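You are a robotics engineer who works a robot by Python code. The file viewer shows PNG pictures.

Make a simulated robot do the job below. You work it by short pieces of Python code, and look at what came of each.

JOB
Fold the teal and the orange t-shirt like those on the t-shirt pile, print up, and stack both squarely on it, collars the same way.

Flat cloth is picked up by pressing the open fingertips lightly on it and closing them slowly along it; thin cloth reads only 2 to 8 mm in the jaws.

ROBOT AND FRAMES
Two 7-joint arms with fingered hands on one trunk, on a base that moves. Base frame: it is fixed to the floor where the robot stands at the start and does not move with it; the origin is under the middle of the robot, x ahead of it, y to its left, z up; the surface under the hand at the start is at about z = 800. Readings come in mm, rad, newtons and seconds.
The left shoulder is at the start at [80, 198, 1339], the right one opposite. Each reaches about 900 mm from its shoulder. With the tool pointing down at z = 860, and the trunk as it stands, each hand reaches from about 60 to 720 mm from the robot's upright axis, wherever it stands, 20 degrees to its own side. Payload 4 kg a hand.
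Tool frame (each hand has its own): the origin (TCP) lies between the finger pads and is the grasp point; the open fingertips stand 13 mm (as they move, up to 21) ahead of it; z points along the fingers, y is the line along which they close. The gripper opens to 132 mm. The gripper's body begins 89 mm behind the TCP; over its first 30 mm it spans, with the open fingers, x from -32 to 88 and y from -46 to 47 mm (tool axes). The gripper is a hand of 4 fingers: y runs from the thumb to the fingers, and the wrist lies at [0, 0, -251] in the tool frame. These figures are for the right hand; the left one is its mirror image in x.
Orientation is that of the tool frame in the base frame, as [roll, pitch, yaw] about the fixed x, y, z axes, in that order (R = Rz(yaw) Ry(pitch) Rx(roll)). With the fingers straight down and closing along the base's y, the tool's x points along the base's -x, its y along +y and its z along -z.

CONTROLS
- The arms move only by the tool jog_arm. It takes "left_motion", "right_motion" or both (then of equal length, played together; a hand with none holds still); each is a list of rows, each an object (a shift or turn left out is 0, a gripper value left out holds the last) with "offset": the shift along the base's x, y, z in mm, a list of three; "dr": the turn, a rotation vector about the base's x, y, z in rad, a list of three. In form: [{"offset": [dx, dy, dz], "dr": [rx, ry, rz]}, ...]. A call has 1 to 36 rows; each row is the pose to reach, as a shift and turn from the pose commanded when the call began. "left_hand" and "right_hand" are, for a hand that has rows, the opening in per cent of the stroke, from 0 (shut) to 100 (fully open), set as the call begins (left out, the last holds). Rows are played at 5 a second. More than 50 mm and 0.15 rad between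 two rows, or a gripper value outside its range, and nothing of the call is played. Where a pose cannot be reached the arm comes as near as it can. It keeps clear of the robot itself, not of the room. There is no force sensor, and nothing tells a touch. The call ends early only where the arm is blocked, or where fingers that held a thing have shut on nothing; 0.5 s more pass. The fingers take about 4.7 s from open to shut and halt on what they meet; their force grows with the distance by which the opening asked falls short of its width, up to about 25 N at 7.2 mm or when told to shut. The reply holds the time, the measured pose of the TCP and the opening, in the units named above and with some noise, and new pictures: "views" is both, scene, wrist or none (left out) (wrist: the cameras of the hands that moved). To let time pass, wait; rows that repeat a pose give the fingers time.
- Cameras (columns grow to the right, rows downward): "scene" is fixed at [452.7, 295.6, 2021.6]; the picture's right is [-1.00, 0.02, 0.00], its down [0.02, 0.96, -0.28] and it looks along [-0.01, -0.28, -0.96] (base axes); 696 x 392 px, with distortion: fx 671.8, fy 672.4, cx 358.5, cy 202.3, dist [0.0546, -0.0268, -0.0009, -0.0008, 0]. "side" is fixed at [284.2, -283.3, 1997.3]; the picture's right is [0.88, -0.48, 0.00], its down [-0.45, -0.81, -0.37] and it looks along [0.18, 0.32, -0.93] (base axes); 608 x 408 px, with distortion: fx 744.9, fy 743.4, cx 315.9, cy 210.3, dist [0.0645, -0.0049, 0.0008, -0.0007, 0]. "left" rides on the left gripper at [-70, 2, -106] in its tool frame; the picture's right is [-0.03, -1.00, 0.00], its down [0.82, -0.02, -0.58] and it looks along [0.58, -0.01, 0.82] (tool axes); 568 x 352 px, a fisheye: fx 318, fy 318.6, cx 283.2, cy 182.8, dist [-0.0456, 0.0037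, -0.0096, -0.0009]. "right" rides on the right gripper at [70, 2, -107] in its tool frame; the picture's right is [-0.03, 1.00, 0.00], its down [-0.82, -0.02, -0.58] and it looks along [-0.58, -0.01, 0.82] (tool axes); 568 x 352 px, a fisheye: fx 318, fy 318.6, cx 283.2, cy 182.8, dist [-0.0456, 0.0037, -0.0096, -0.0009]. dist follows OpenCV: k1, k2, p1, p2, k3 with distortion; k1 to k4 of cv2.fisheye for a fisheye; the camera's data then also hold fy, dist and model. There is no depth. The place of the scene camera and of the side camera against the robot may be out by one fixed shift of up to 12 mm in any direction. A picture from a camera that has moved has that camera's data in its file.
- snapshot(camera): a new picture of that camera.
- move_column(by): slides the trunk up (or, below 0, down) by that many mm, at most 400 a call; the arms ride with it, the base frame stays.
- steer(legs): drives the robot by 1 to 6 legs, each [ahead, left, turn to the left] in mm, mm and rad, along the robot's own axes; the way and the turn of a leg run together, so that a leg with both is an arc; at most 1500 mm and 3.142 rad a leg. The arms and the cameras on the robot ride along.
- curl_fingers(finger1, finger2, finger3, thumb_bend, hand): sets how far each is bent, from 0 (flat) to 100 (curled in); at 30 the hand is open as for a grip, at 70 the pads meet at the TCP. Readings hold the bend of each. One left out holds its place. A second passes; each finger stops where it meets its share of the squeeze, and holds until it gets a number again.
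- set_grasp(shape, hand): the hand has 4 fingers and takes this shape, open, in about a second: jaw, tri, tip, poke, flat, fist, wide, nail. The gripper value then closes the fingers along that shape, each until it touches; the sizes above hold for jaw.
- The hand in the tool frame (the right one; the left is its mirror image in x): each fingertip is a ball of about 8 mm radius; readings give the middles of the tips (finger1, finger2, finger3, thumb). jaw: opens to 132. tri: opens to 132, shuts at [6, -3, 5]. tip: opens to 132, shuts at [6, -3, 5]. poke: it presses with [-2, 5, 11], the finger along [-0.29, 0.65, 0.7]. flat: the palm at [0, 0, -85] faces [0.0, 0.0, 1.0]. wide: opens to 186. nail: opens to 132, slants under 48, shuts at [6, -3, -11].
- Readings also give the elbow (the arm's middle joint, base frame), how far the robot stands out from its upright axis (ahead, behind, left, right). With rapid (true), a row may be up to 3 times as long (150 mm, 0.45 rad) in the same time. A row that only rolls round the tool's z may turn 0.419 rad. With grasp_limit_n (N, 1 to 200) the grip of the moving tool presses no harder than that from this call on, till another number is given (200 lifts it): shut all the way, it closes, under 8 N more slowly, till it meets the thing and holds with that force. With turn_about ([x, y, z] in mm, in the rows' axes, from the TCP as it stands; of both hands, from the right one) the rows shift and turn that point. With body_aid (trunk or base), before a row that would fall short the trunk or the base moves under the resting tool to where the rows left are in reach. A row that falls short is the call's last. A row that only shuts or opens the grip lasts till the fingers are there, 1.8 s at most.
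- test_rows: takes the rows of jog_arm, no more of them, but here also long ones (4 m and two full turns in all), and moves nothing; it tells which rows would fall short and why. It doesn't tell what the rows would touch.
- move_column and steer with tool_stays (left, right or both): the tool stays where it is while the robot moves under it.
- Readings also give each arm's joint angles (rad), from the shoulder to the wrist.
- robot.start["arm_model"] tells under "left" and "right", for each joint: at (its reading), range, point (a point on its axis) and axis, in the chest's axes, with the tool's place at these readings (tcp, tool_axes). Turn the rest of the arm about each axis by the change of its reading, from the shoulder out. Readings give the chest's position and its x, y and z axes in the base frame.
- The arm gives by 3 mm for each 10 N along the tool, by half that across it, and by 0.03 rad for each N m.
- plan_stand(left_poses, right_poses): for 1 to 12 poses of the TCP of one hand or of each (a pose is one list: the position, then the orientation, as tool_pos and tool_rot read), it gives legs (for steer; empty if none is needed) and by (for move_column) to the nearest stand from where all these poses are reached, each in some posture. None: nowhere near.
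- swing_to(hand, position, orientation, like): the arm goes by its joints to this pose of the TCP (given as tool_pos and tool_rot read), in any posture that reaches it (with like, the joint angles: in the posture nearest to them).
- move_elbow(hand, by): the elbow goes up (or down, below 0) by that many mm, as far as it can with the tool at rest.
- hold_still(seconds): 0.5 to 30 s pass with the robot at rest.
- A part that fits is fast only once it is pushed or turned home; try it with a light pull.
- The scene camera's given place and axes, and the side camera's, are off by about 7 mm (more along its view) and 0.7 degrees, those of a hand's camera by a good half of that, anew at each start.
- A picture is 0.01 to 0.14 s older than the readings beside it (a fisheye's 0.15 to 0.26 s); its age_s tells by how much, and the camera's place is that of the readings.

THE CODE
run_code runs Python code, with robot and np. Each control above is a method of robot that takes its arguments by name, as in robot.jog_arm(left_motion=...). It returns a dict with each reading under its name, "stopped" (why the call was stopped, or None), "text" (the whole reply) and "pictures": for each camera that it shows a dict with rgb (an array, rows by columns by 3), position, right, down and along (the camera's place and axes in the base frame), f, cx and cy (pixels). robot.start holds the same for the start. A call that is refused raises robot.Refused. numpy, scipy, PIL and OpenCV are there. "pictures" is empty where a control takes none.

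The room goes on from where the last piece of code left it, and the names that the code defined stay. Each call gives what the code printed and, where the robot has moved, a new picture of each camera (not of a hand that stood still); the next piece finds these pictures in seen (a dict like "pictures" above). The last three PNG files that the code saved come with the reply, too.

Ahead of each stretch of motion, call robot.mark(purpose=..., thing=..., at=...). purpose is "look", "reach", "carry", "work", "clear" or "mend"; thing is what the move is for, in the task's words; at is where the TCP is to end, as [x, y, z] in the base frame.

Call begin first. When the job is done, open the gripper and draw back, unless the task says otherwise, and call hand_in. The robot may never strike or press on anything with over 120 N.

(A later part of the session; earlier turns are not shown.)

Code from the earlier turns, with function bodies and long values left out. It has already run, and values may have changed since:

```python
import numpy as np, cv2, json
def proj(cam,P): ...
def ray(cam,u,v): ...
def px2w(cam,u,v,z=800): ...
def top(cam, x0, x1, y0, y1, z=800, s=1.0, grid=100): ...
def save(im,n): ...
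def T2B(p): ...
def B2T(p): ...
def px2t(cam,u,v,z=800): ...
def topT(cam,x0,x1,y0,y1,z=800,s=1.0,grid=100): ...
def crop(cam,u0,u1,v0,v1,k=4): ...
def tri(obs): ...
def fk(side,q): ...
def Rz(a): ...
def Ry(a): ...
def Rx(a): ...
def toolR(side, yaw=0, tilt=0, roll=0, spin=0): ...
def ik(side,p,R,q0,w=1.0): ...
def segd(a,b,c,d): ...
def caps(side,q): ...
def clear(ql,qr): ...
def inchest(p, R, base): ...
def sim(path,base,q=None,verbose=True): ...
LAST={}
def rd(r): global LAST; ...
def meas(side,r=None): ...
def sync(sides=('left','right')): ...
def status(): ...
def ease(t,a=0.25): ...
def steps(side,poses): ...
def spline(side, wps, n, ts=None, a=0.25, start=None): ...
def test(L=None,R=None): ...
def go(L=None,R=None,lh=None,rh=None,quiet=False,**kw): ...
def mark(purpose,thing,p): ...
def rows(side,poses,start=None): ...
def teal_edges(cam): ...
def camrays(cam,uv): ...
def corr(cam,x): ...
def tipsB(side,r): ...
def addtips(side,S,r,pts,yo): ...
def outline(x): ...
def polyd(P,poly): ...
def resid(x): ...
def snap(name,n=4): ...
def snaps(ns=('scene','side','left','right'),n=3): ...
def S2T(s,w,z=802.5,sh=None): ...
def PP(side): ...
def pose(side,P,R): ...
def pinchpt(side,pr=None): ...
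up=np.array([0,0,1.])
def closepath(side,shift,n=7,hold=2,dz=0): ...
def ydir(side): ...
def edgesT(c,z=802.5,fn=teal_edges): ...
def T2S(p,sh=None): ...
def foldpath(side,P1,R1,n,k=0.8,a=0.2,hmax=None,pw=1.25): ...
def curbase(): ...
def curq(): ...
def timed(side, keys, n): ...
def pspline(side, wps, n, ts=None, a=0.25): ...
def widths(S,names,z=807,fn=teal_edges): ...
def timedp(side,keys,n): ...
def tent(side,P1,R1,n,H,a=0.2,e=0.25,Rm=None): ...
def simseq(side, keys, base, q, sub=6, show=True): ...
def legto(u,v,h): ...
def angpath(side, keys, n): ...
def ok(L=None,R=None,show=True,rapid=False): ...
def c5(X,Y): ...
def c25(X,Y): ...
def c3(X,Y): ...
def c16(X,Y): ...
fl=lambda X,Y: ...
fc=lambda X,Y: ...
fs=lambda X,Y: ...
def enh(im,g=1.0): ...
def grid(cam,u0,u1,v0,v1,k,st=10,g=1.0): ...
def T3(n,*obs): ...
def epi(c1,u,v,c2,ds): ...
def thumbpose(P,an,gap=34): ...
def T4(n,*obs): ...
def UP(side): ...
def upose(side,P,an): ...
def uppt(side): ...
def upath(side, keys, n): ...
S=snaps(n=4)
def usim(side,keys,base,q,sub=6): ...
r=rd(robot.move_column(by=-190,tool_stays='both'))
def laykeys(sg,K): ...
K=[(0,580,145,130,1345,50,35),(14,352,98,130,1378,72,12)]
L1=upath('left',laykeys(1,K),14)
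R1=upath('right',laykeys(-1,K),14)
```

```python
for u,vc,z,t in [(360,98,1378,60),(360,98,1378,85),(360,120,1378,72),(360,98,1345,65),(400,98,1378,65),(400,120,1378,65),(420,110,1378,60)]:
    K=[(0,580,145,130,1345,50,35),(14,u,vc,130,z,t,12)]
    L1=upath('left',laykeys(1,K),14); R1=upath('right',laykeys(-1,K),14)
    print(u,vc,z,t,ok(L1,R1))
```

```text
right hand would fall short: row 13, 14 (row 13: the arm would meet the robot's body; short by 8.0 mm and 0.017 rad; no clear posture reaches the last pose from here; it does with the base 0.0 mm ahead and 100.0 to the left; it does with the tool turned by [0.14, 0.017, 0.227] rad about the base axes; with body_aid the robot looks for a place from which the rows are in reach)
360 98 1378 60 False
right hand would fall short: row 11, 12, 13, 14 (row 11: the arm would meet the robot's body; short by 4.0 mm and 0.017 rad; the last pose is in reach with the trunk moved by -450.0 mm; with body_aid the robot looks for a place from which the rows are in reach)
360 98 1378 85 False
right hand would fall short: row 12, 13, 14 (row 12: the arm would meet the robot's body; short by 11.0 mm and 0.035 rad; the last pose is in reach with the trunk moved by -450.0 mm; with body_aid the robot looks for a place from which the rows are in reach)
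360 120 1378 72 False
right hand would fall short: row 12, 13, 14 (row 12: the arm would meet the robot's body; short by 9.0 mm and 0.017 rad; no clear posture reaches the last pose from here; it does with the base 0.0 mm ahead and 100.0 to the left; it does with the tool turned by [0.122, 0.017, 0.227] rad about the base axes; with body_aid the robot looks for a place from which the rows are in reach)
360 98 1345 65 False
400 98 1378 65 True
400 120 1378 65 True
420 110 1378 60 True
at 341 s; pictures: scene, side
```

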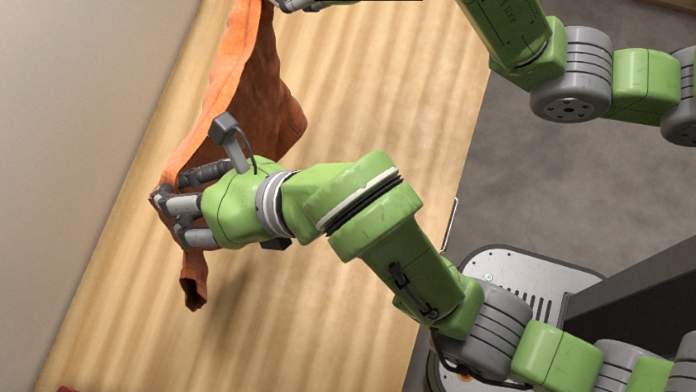

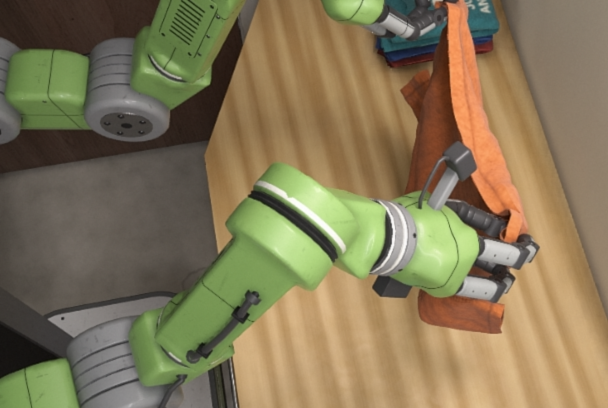

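```python
mark('work','orange t-shirt',(330,230,1215))
r=rd(robot.steer(legs=[legto(-120,145,0)])); sync(); print(curbase(),uppt('left'),uppt('right'))
K=[(0,580,145,130,1345,50,35),(11,342,98,130,1378,65,12)]
L1=upath('left',laykeys(1,K),11); R1=upath('right',laykeys(-1,K),11)
assert ok(L1,R1)
r=go(L1,R1,quiet=True)
r=rd(robot.move_column(by=-150)); sync(); status()
print(uppt('left'),uppt('right'))
S=snaps(n=2)
save(np.vstack([crop(S['left'],0,568,0,352,2),crop(S['right'],0,568,0,352,2)]),'b.png')
```

```text
(np.float64(-120.99287972478642), np.float64(143.67258978630323), np.float64(-0.12842412126483724), 1407.8) [ 509.9040889   274.86358926 1350.23333637] [ 508.3629002    14.15511939 1350.54503513]
t 349.9 stopped None base [-68.8, 174.6, -0.326] chest [-68.3, 175.7, 1261.3]
left [ 337.3  231.3 1211.5] err [0. 0. 0.] rot err [0. 0. 0.] gap 0.0 bend [68.0, 71.0, 71.0, 70.0] q [-0.64 -0.44  1.32  2.02  1.72  2.29 -2.48] elbow [  23.  295. 1031.]
right [ 336.6  -34.6 1211.2] err [0. 0. 0.] rot err [0. 0. 0.] gap 0.0 bend [68.0, 71.0, 71.0, 70.0] q [-0.11 -0.59  1.38  2.14  2.23  2.26 -2.57] elbow [   8.  -47. 1029.]
[ 349.38028382  227.56388495 1225.26916605] [ 348.64499275  -30.82379244 1224.96728169]
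at 350 s; pictures: scene, right, left, side, b.png
```

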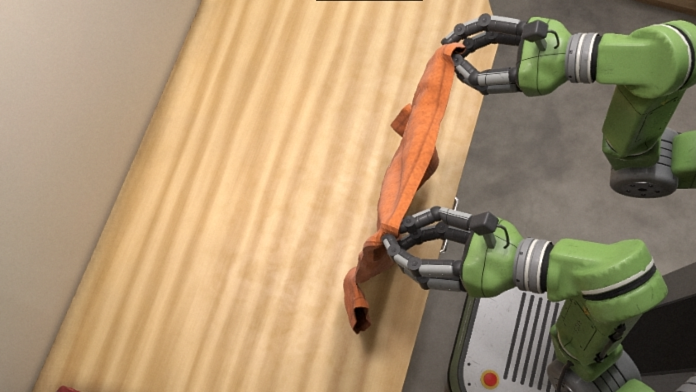

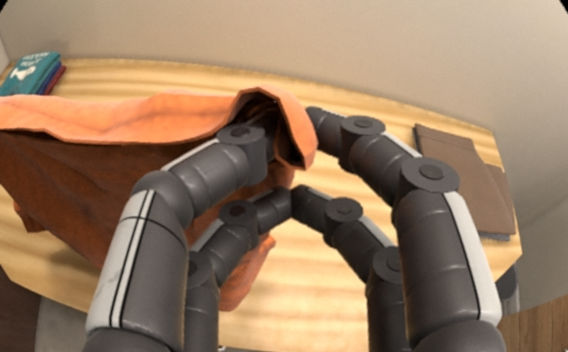

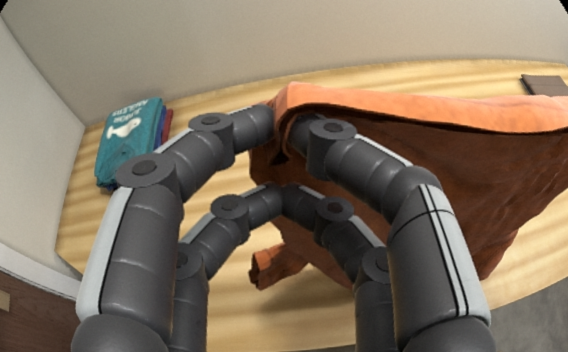

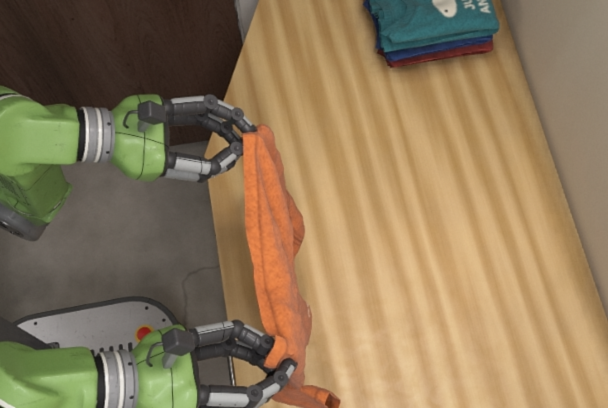

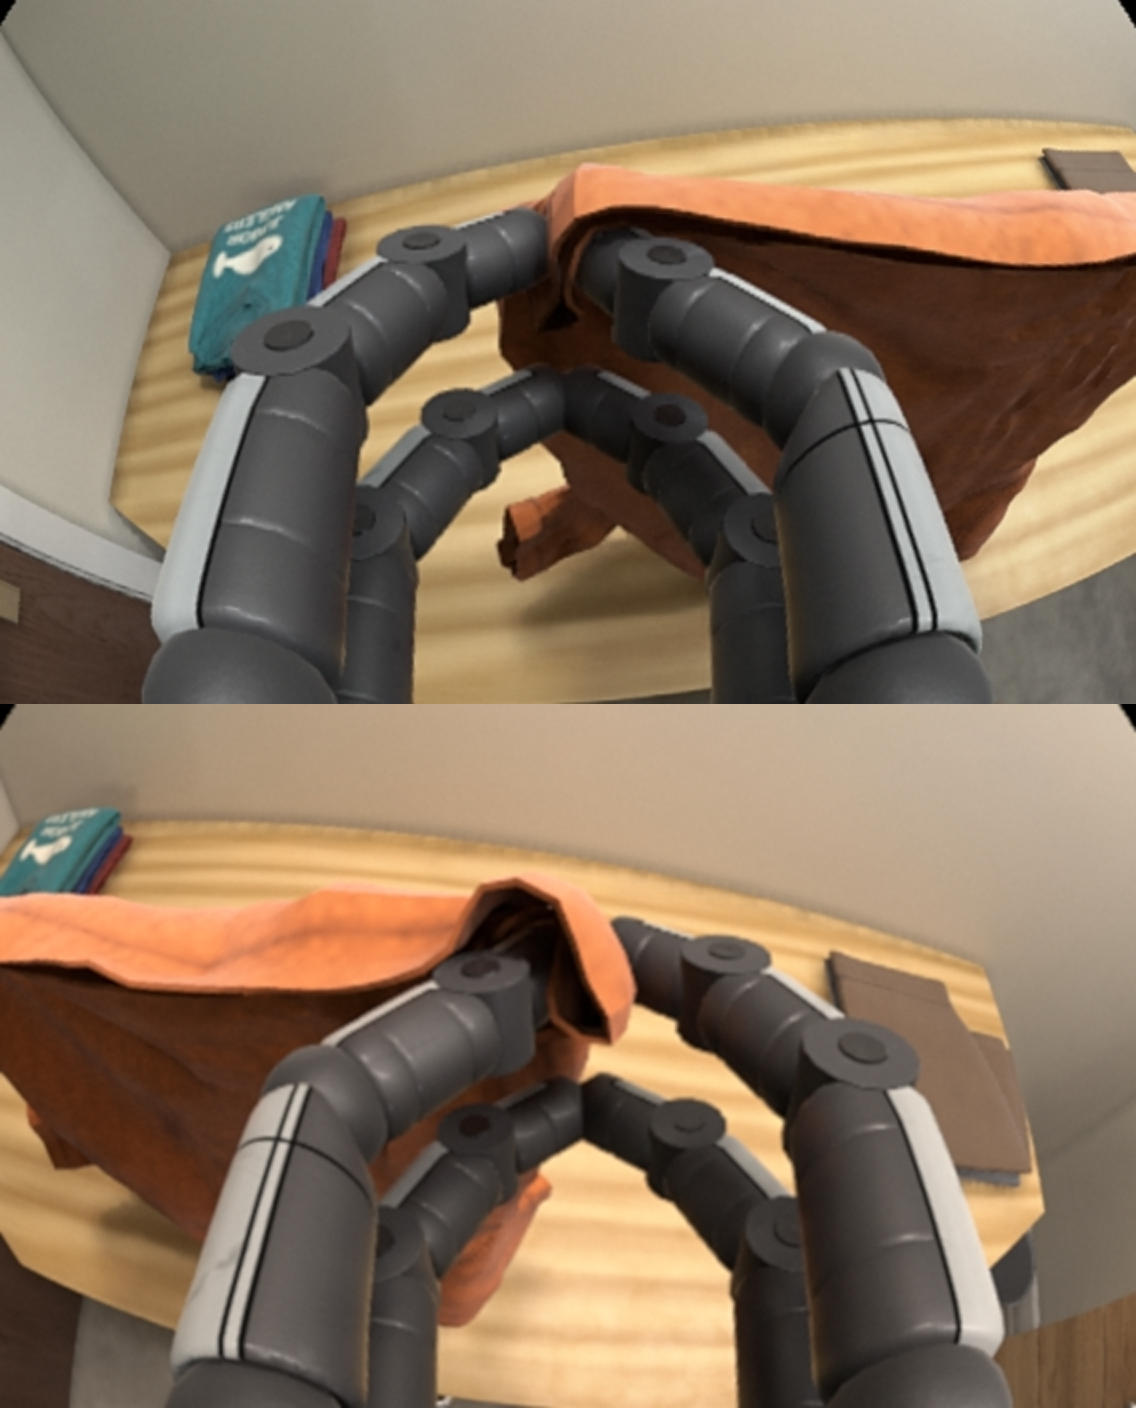

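```python
K=[(0,349,98,130,1225,65,12),(4,368,103,130,1180,64,13),(10,440,128,130,1100,60,17),(16,530,160,131,1020,54,22)]
L1=upath('left',laykeys(1,K),16); R1=upath('right',laykeys(-1,K),16)
assert ok(L1,R1)
mark('work','orange t-shirt',L1[-1][0])
r=go(L1,R1,quiet=True)
S=snaps(n=2)
save(np.hstack([topT(S['scene'],200,800,-200,500,s=1.2),topT(S['side'],200,800,-200,500,s=1.2)]),'a.png')
```

```text
at 354 s; pictures: scene, right, left, side, a.png
```

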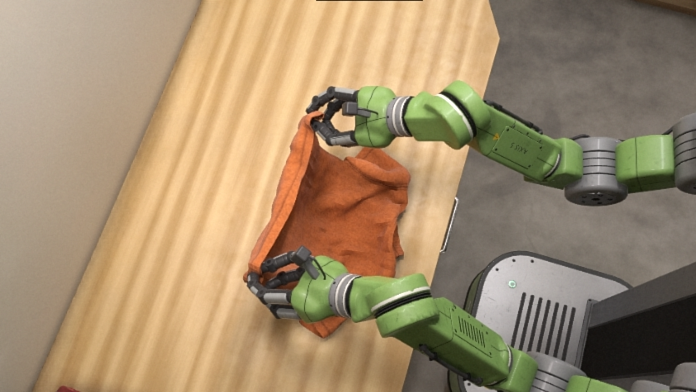

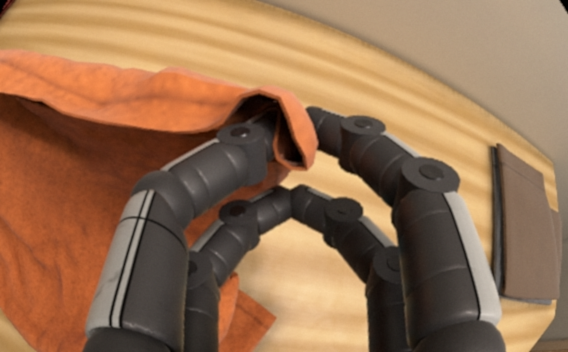

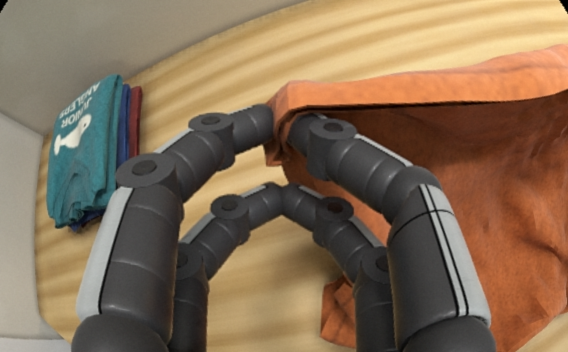

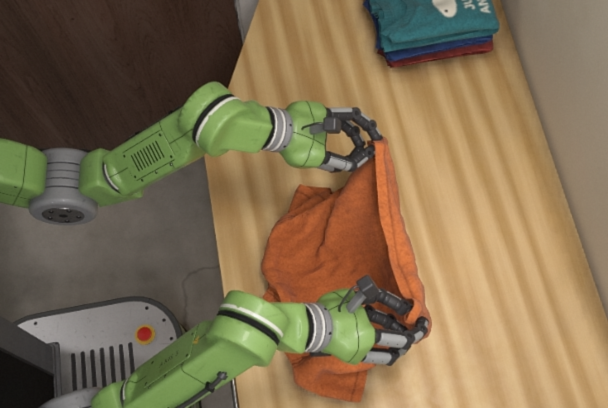

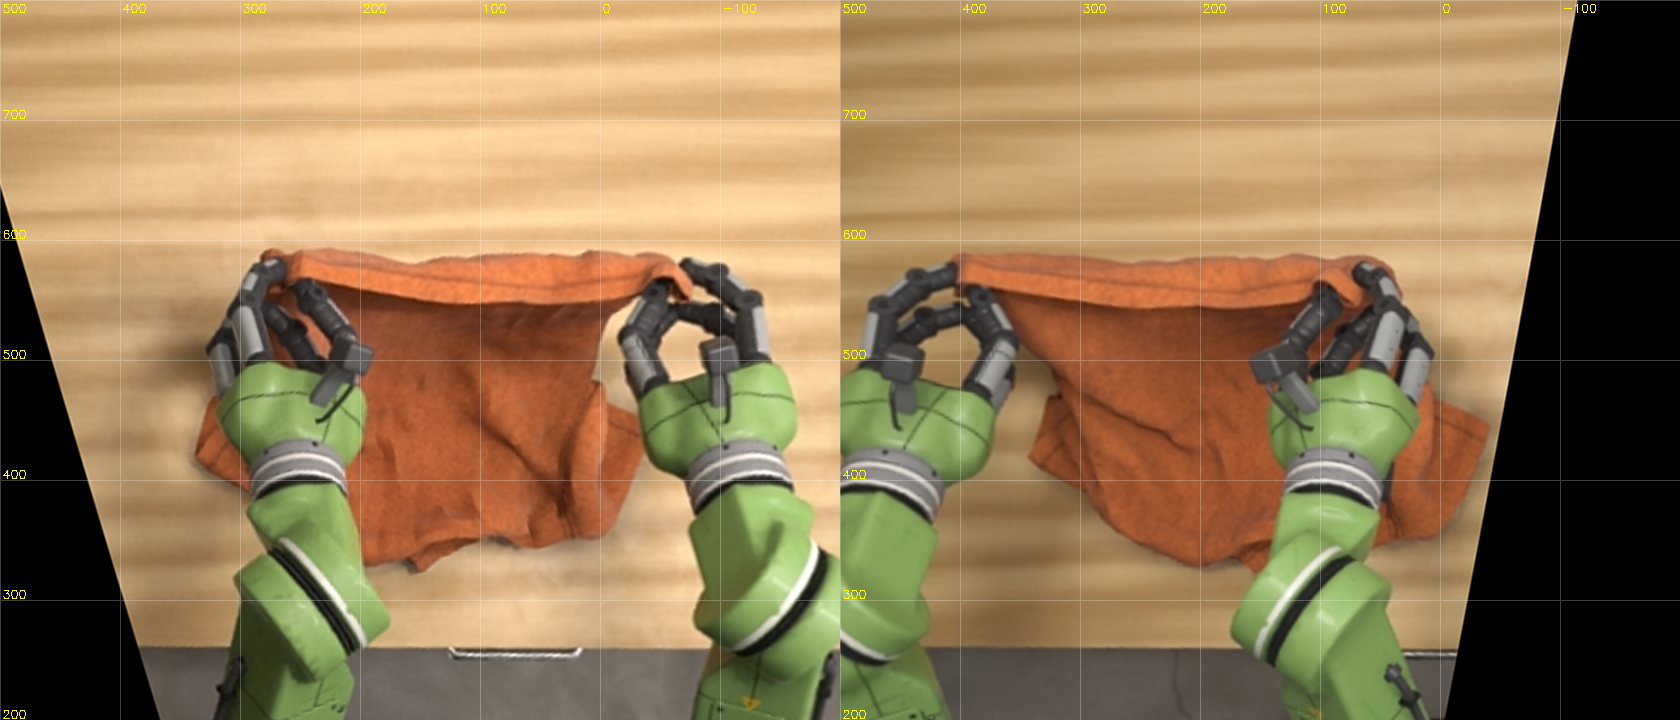

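```python
mark('work','orange t-shirt',(765,285,828))
r=rd(robot.steer(legs=[legto(-8,145,0)],tool_stays='both')); sync(); status(); print(curbase(),uppt('left'),uppt('right'))
K=[(0,530,160,131,1020,54,22),(8,640,155,132,915,42,30),(14,735,150,134,848,29,40),(18,775,148,135,831,23,44)]
L1=upath('left',laykeys(1,K),18); R1=upath('right',laykeys(-1,K),18)
assert ok(L1,R1)
r=go(L1,R1)
S=snaps(n=2)
save(np.hstack([topT(S['scene'],250,880,-200,500,s=1.2),topT(S['side'],250,880,-200,500,s=1.2)]),'a.png')
save(np.vstack([crop(S['left'],0,568,0,352,2),crop(S['right'],0,568,0,352,2)]),'b.png')
```

```text
t 357.1 stopped None base [38.4, 142.7, -0.32] chest [42.0, 141.0, 1261.3]
left [ 518.1  298.4 1009. ] err [0. 0. 0.] rot err [0. 0. 0.] gap 0.0 bend [68.0, 71.0, 71.0, 70.0] q [-0.2  -0.45  0.74  2.1   2.44  1.75 -2.36] elbow [ 82. 343. 959.]
right [ 518.5   22.8 1008.9] err [0. 0. 0.] rot err [0. 0. 0.] gap 0.0 bend [68.0, 71.0, 71.0, 70.0] q [-0.3  -0.48  0.82  2.03  2.37  1.73 -2.27] elbow [ 83. -47. 966.]
(np.float64(-8.992469724855978), np.float64(147.5024931594295), np.float64(0.215350555813657), 1261.3) [ 531.96108134  291.77996642 1019.59086357] [ 532.3350178    29.47641755 1019.51525918]
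t 361.5 stopped None base [38.1, 142.8, -0.32] chest [44.3, 140.2, 1261.3]
left [760.7 295.6 830.4] err [-0.4  0.1 -0.1] rot err [-0.001  0.004  0.001] gap 0.0 bend [68.0, 71.0, 71.0, 70.0] q [-0.09  0.81  0.19  0.62  2.69  1.44 -2.66] elbow [ 354.  321. 1086.]
right [7.610e+02 3.000e-01 8.305e+02] err [-0.1 -0.2 -0. ] rot err [-0.003  0.003 -0.002] gap 0.0 bend [68.0, 71.0, 71.0, 70.0] q [-0.08  0.79  0.24  0.58  2.69  1.44 -2.66] elbow [ 354.  -26. 1088.]
at 362 s; pictures: scene, right, left, side, a.png, b.png
```

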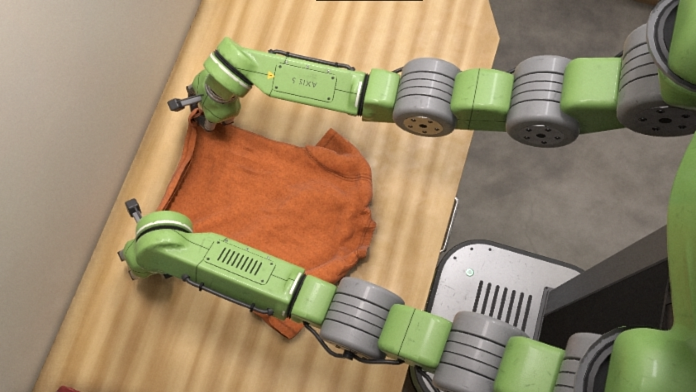

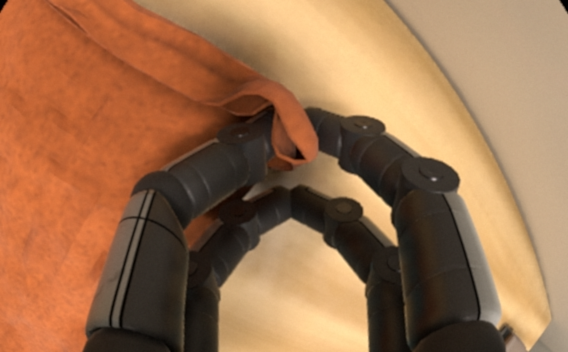

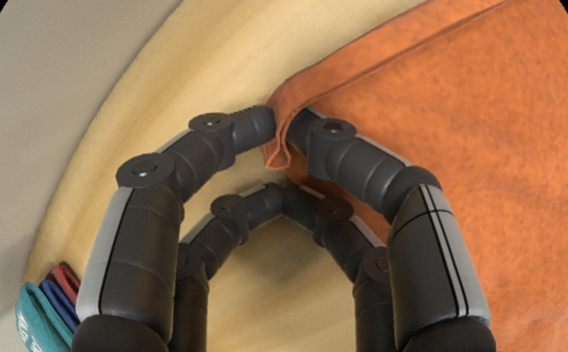

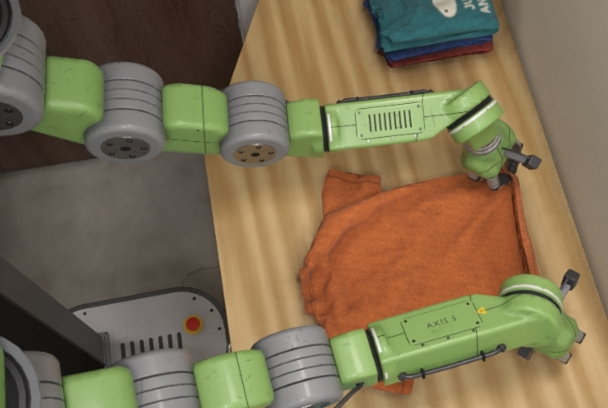

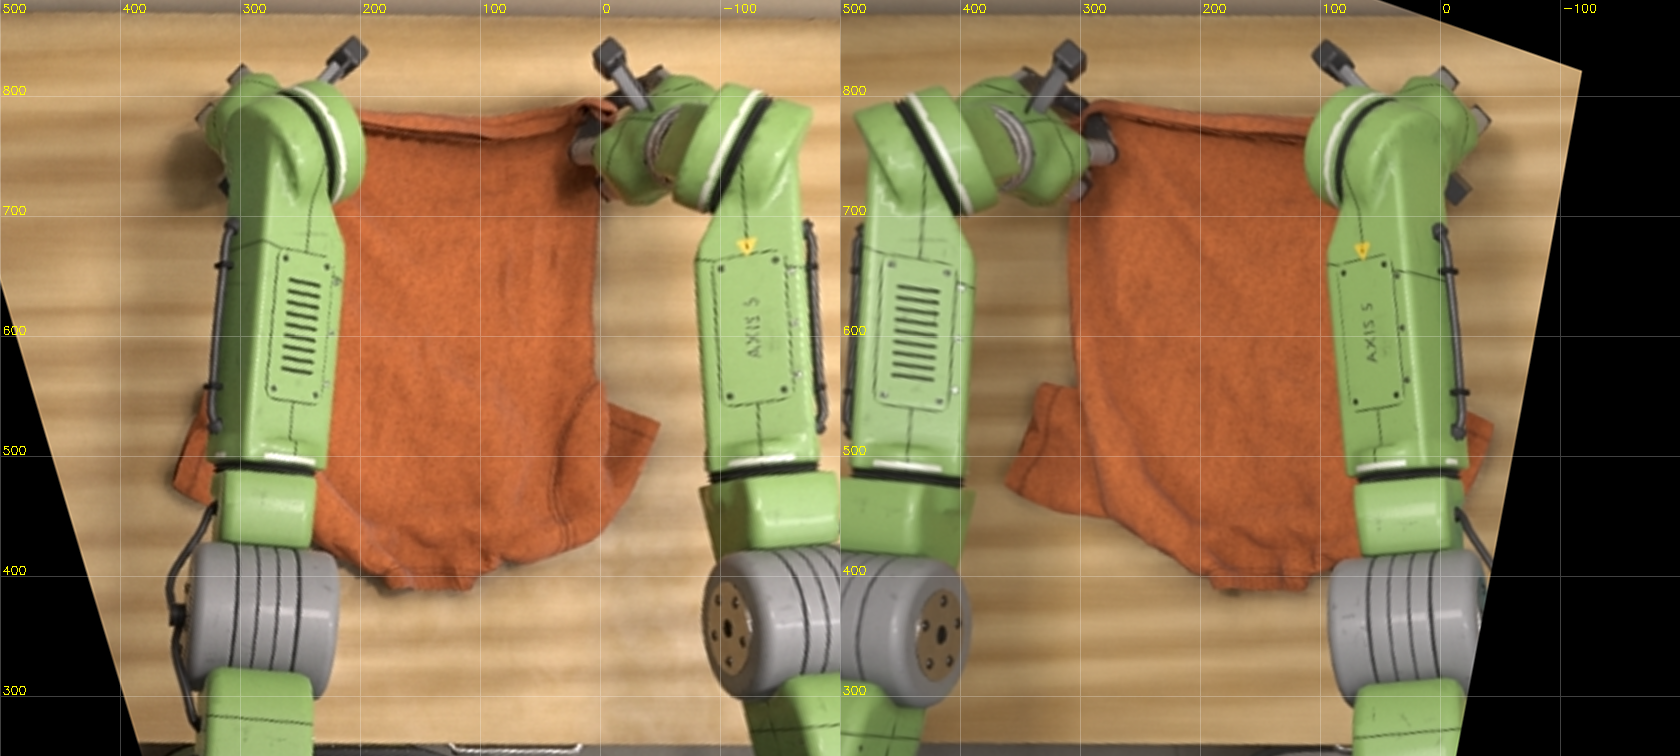

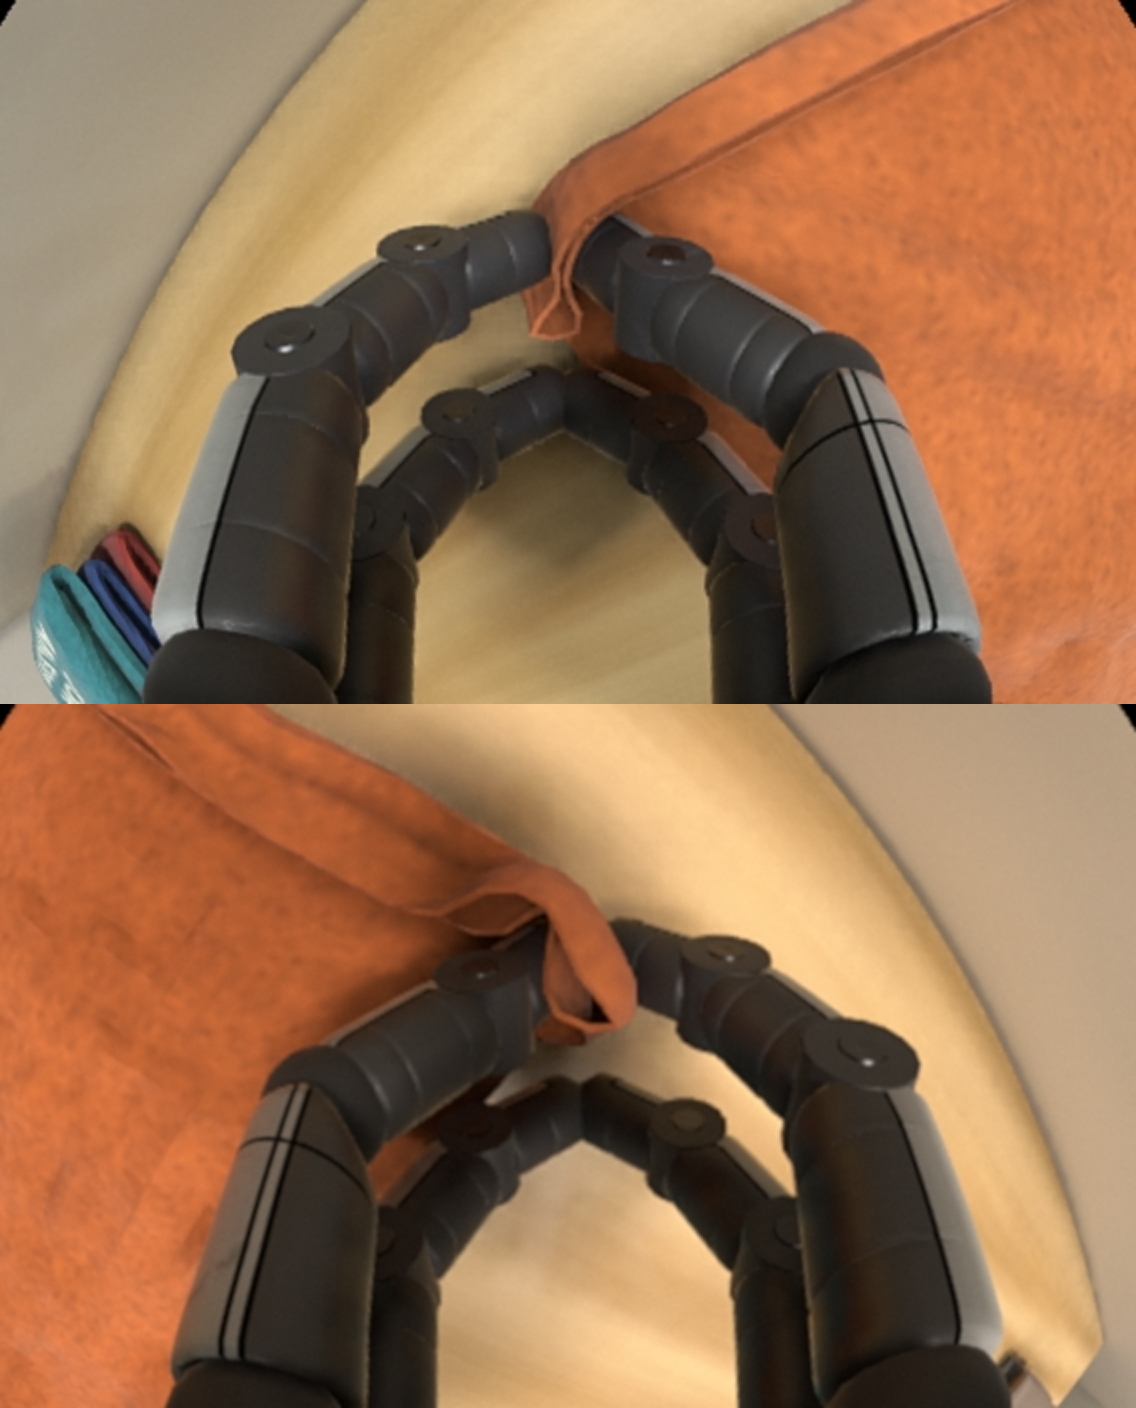

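```python
K=[(0,775,148,135,831,23,44),(6,789,148,144,835,26,44),(10,812,148,146,846,33,42),(13,800,148,150,885,40,35)]
L1=upath('left',laykeys(1,K),13); R1=upath('right',laykeys(-1,K),13)
assert ok(L1,R1)
mark('clear','orange t-shirt',L1[-1][0])
r=go(L1,R1,lh=30,rh=30,quiet=True)
L2=angpath('left',[(0,(0,0,0),0,40,0,35),(5,(700,320,905),0,40,0,22),(13,(505,375,895),0,42,0,0)],13)
R2=angpath('right',[(0,(0,0,0),0,40,0,-35),(5,(700,-25,905),0,40,0,-22),(13,(515,-65,895),0,42,0,0)],13)
assert ok(L2,R2)
mark('reach','orange t-shirt',L2[-1][0])
r=go(L2,R2)
S=snaps(n=3)
save(np.hstack([topT(S['scene'],300,880,-150,450,s=1.5),topT(S['side'],300,880,-150,450,s=1.5)]),'a.png')
save(np.hstack([topT(S['left'],350,650,170,470,s=3,z=803,grid=50),topT(S['right'],350,650,-170,130,s=3,z=803,grid=50)]),'b.png')
```

```text
t 368.8 stopped None base [38.1, 142.8, -0.32] chest [40.8, 141.4, 1261.3]
left [504.6 375.2 895.3] err [-0.4  0.2  0.3] rot err [ 0.001 -0.004  0.   ] gap 40.3 bend [58.0, 58.0, 58.0, 58.0] q [ 0.11 -0.46  0.62  1.97  2.71  1.67 -2.17] elbow [ 59. 344. 951.]
right [515.3 -65.2 895.6] err [ 0.3 -0.2  0.6] rot err [-0.005 -0.002 -0.002] gap 39.3 bend [58.0, 58.0, 58.0, 58.0] q [ 0.05 -0.48  0.68  1.91  2.68  1.65 -2.11] elbow [ 66. -50. 955.]
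at 369 s; pictures: scene, right, left, side, a.png, b.png
```

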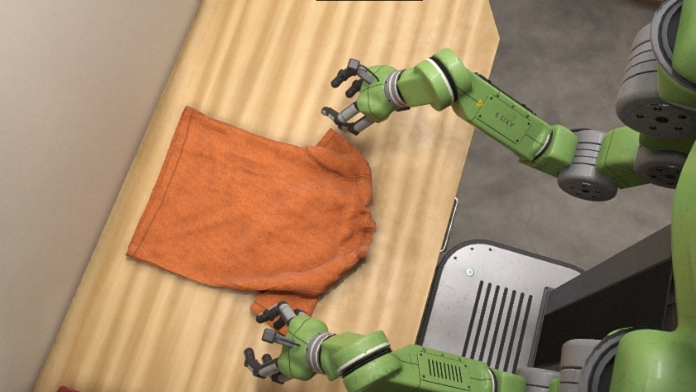

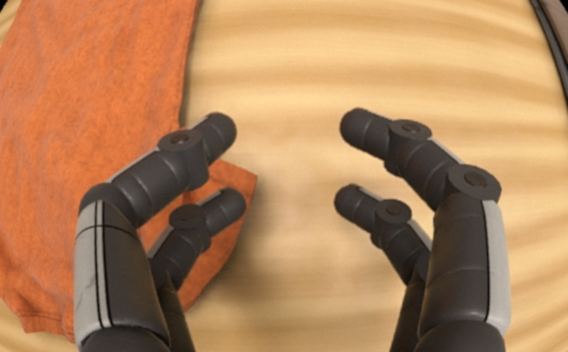

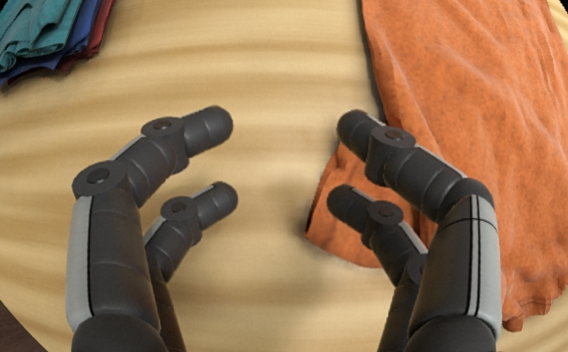

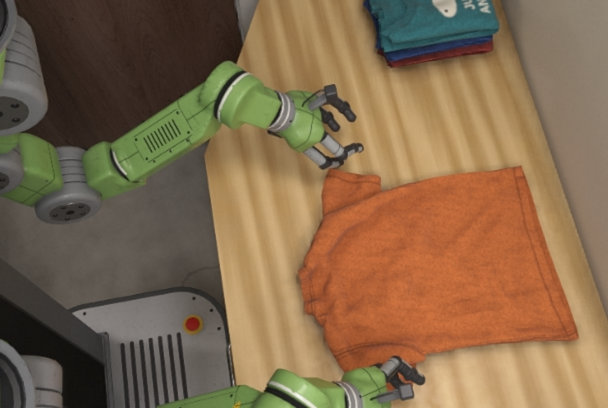

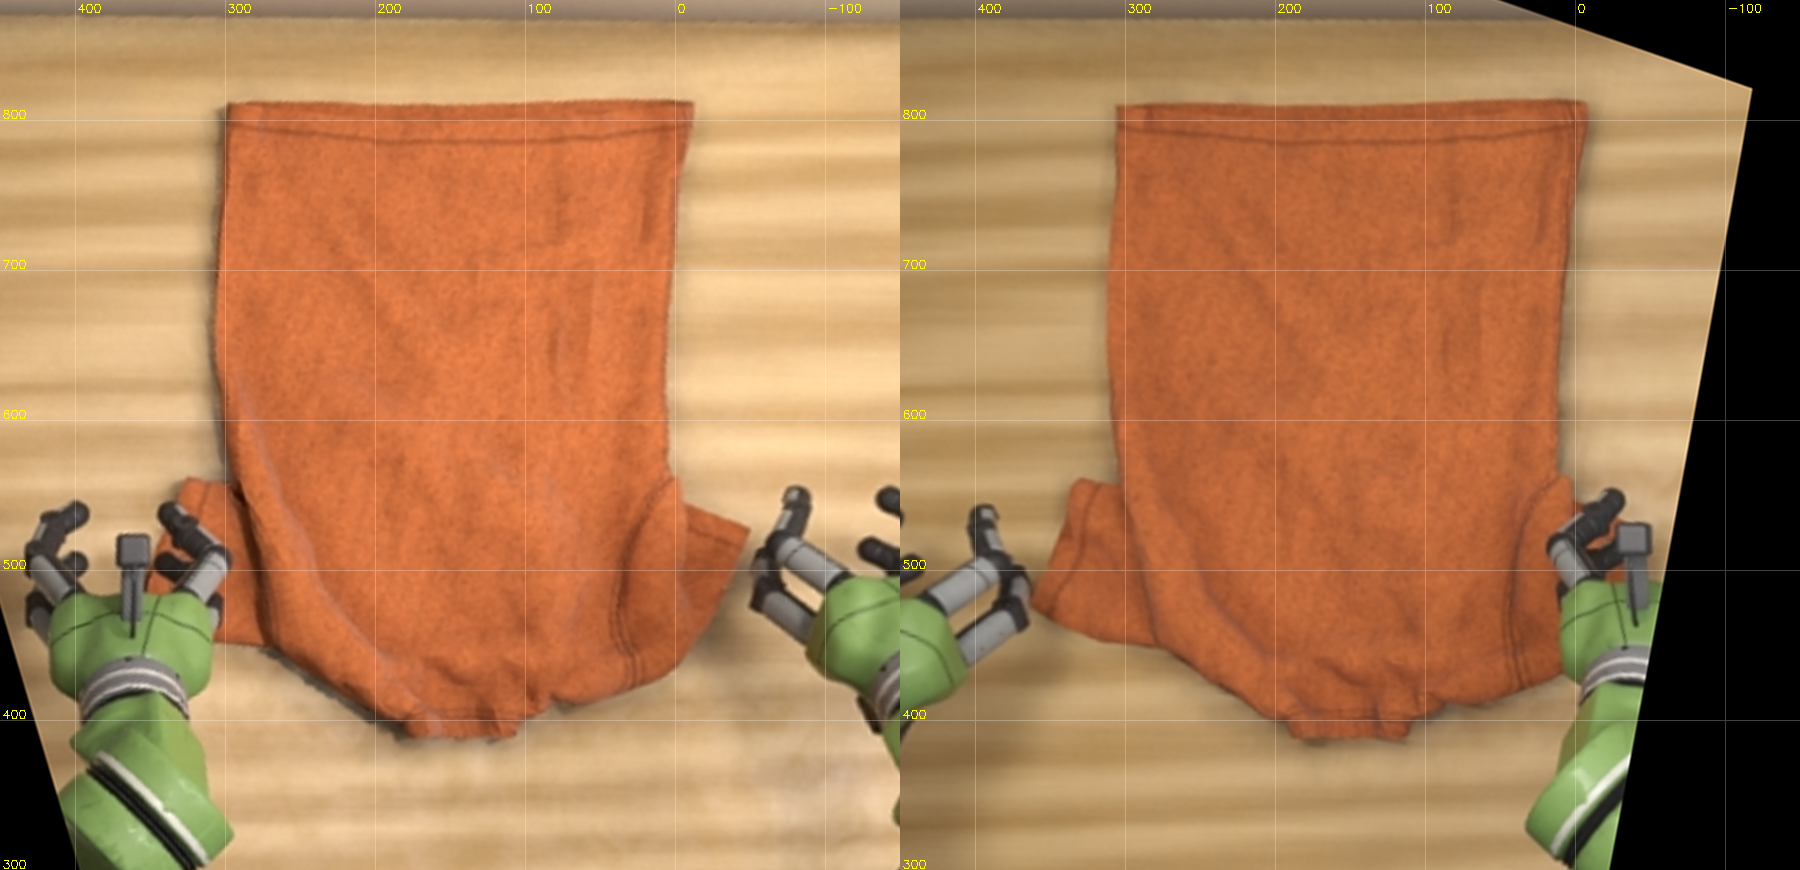

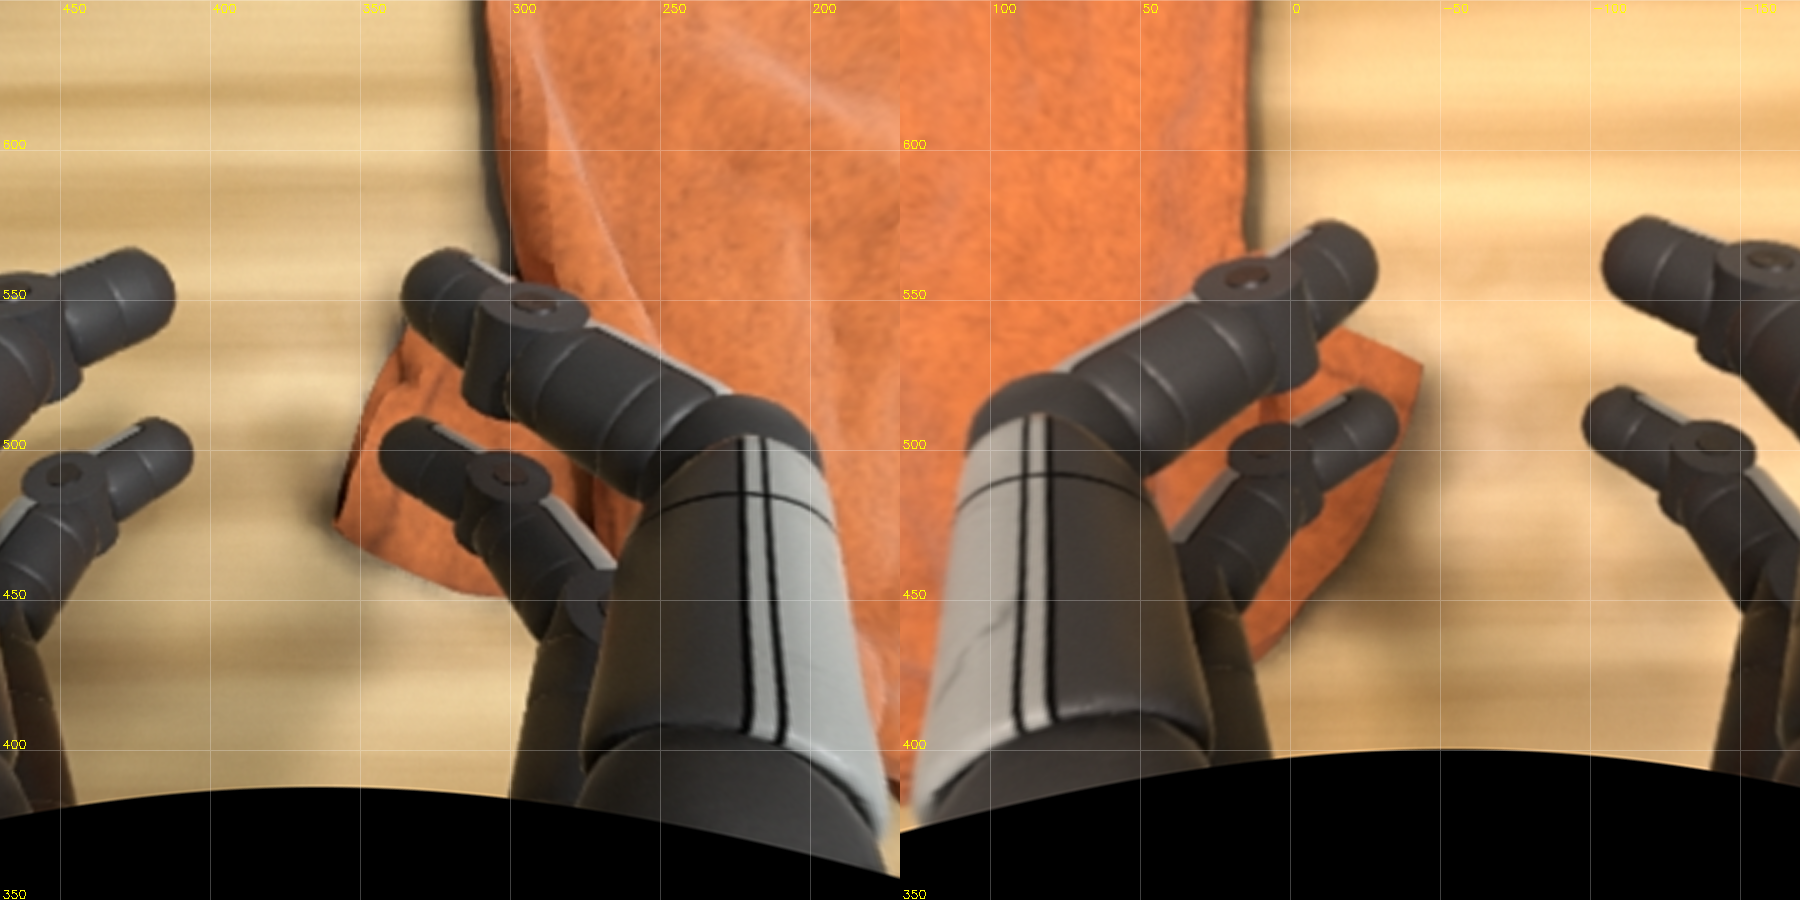

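```python
def ballpose(side,P,an,gap=40,inner=True):
    R=toolR(side,*an); s=1 if side=='left' else -1
    y=R[:,1]*np.sign(R[1,1])   # toward +v
    off=R@PP(side)+y*(gap/2+8)*(-s if inner else s)
    return np.array(P,float)-off
anl=(0,42,4,0); anr=(0,42,-4,0)
for s,an in (('left',anl),('right',anr)):
    R=toolR(s,*an); y=R[:,1]*np.sign(R[1,1]); print(s,'y to +v',y.round(2))
L1=angpath('left',[(0,(0,0,0),0,42,0,0),(5,ballpose('left',(476,338,822),anl))+anl,(8,ballpose('left',(476,338,808),anl))+anl,(9,ballpose('left',(476,339,808),anl))+anl,(18,ballpose('left',(480,394,808),anl))+anl],18)
R1=angpath('right',[(0,(0,0,0),0,42,0,0),(5,ballpose('right',(513,-27,822),anr))+anr,(8,ballpose('right',(513,-27,808),anr))+anr,(9,ballpose('right',(512,-28,808),anr))+anr,(18,ballpose('right',(486,-86,808),anr))+anr],18)
assert ok(L1,R1)
mark('work','orange t-shirt',L1[-1][0])
r=go(L1,R1)
print(B2T(tipsB('left',LAST)).round(),B2T(tipsB('right',LAST)).round())
S=snaps(n=3)
save(np.hstack([topT(S['scene'],300,880,-150,450,s=1.5),topT(S['side'],300,880,-150,450,s=1.5)]),'a.png')
```

```text
left y to +v [0.   1.   0.07]
right y to +v [-0.    1.   -0.07]
t 372.9 stopped None base [38.1, 142.8, -0.32] chest [40.0, 141.9, 1258.1]
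left [488.7 420.2 828.2] err [-1.3 -0.6  2.5] rot err [-0.005 -0.002  0.002] gap 40.3 bend [58.0, 58.0, 58.0, 58.0] q [ 0.24 -0.47  0.46  1.95  2.86  1.43 -2.25] elbow [ 31. 334. 940.]
right [ 496.2 -112.2  827.6] err [0.1 0.7 1.9] rot err [ 0.01   0.    -0.002] gap 39.5 bend [58.0, 58.0, 58.0, 58.0] q [ 0.2  -0.53  0.58  1.86  2.84  1.39 -2.18] elbow [ 33. -43. 947.]
[[505. 447. 838.]
 [479. 449. 814.]
 [478. 393. 810.]
 [505. 392. 834.]] [[ 513. -140.  838.]
 [ 486. -141.  813.]
 [ 487.  -86.  810.]
 [ 513.  -83.  834.]]
at 373 s; pictures: scene, right, left, side, a.png
```

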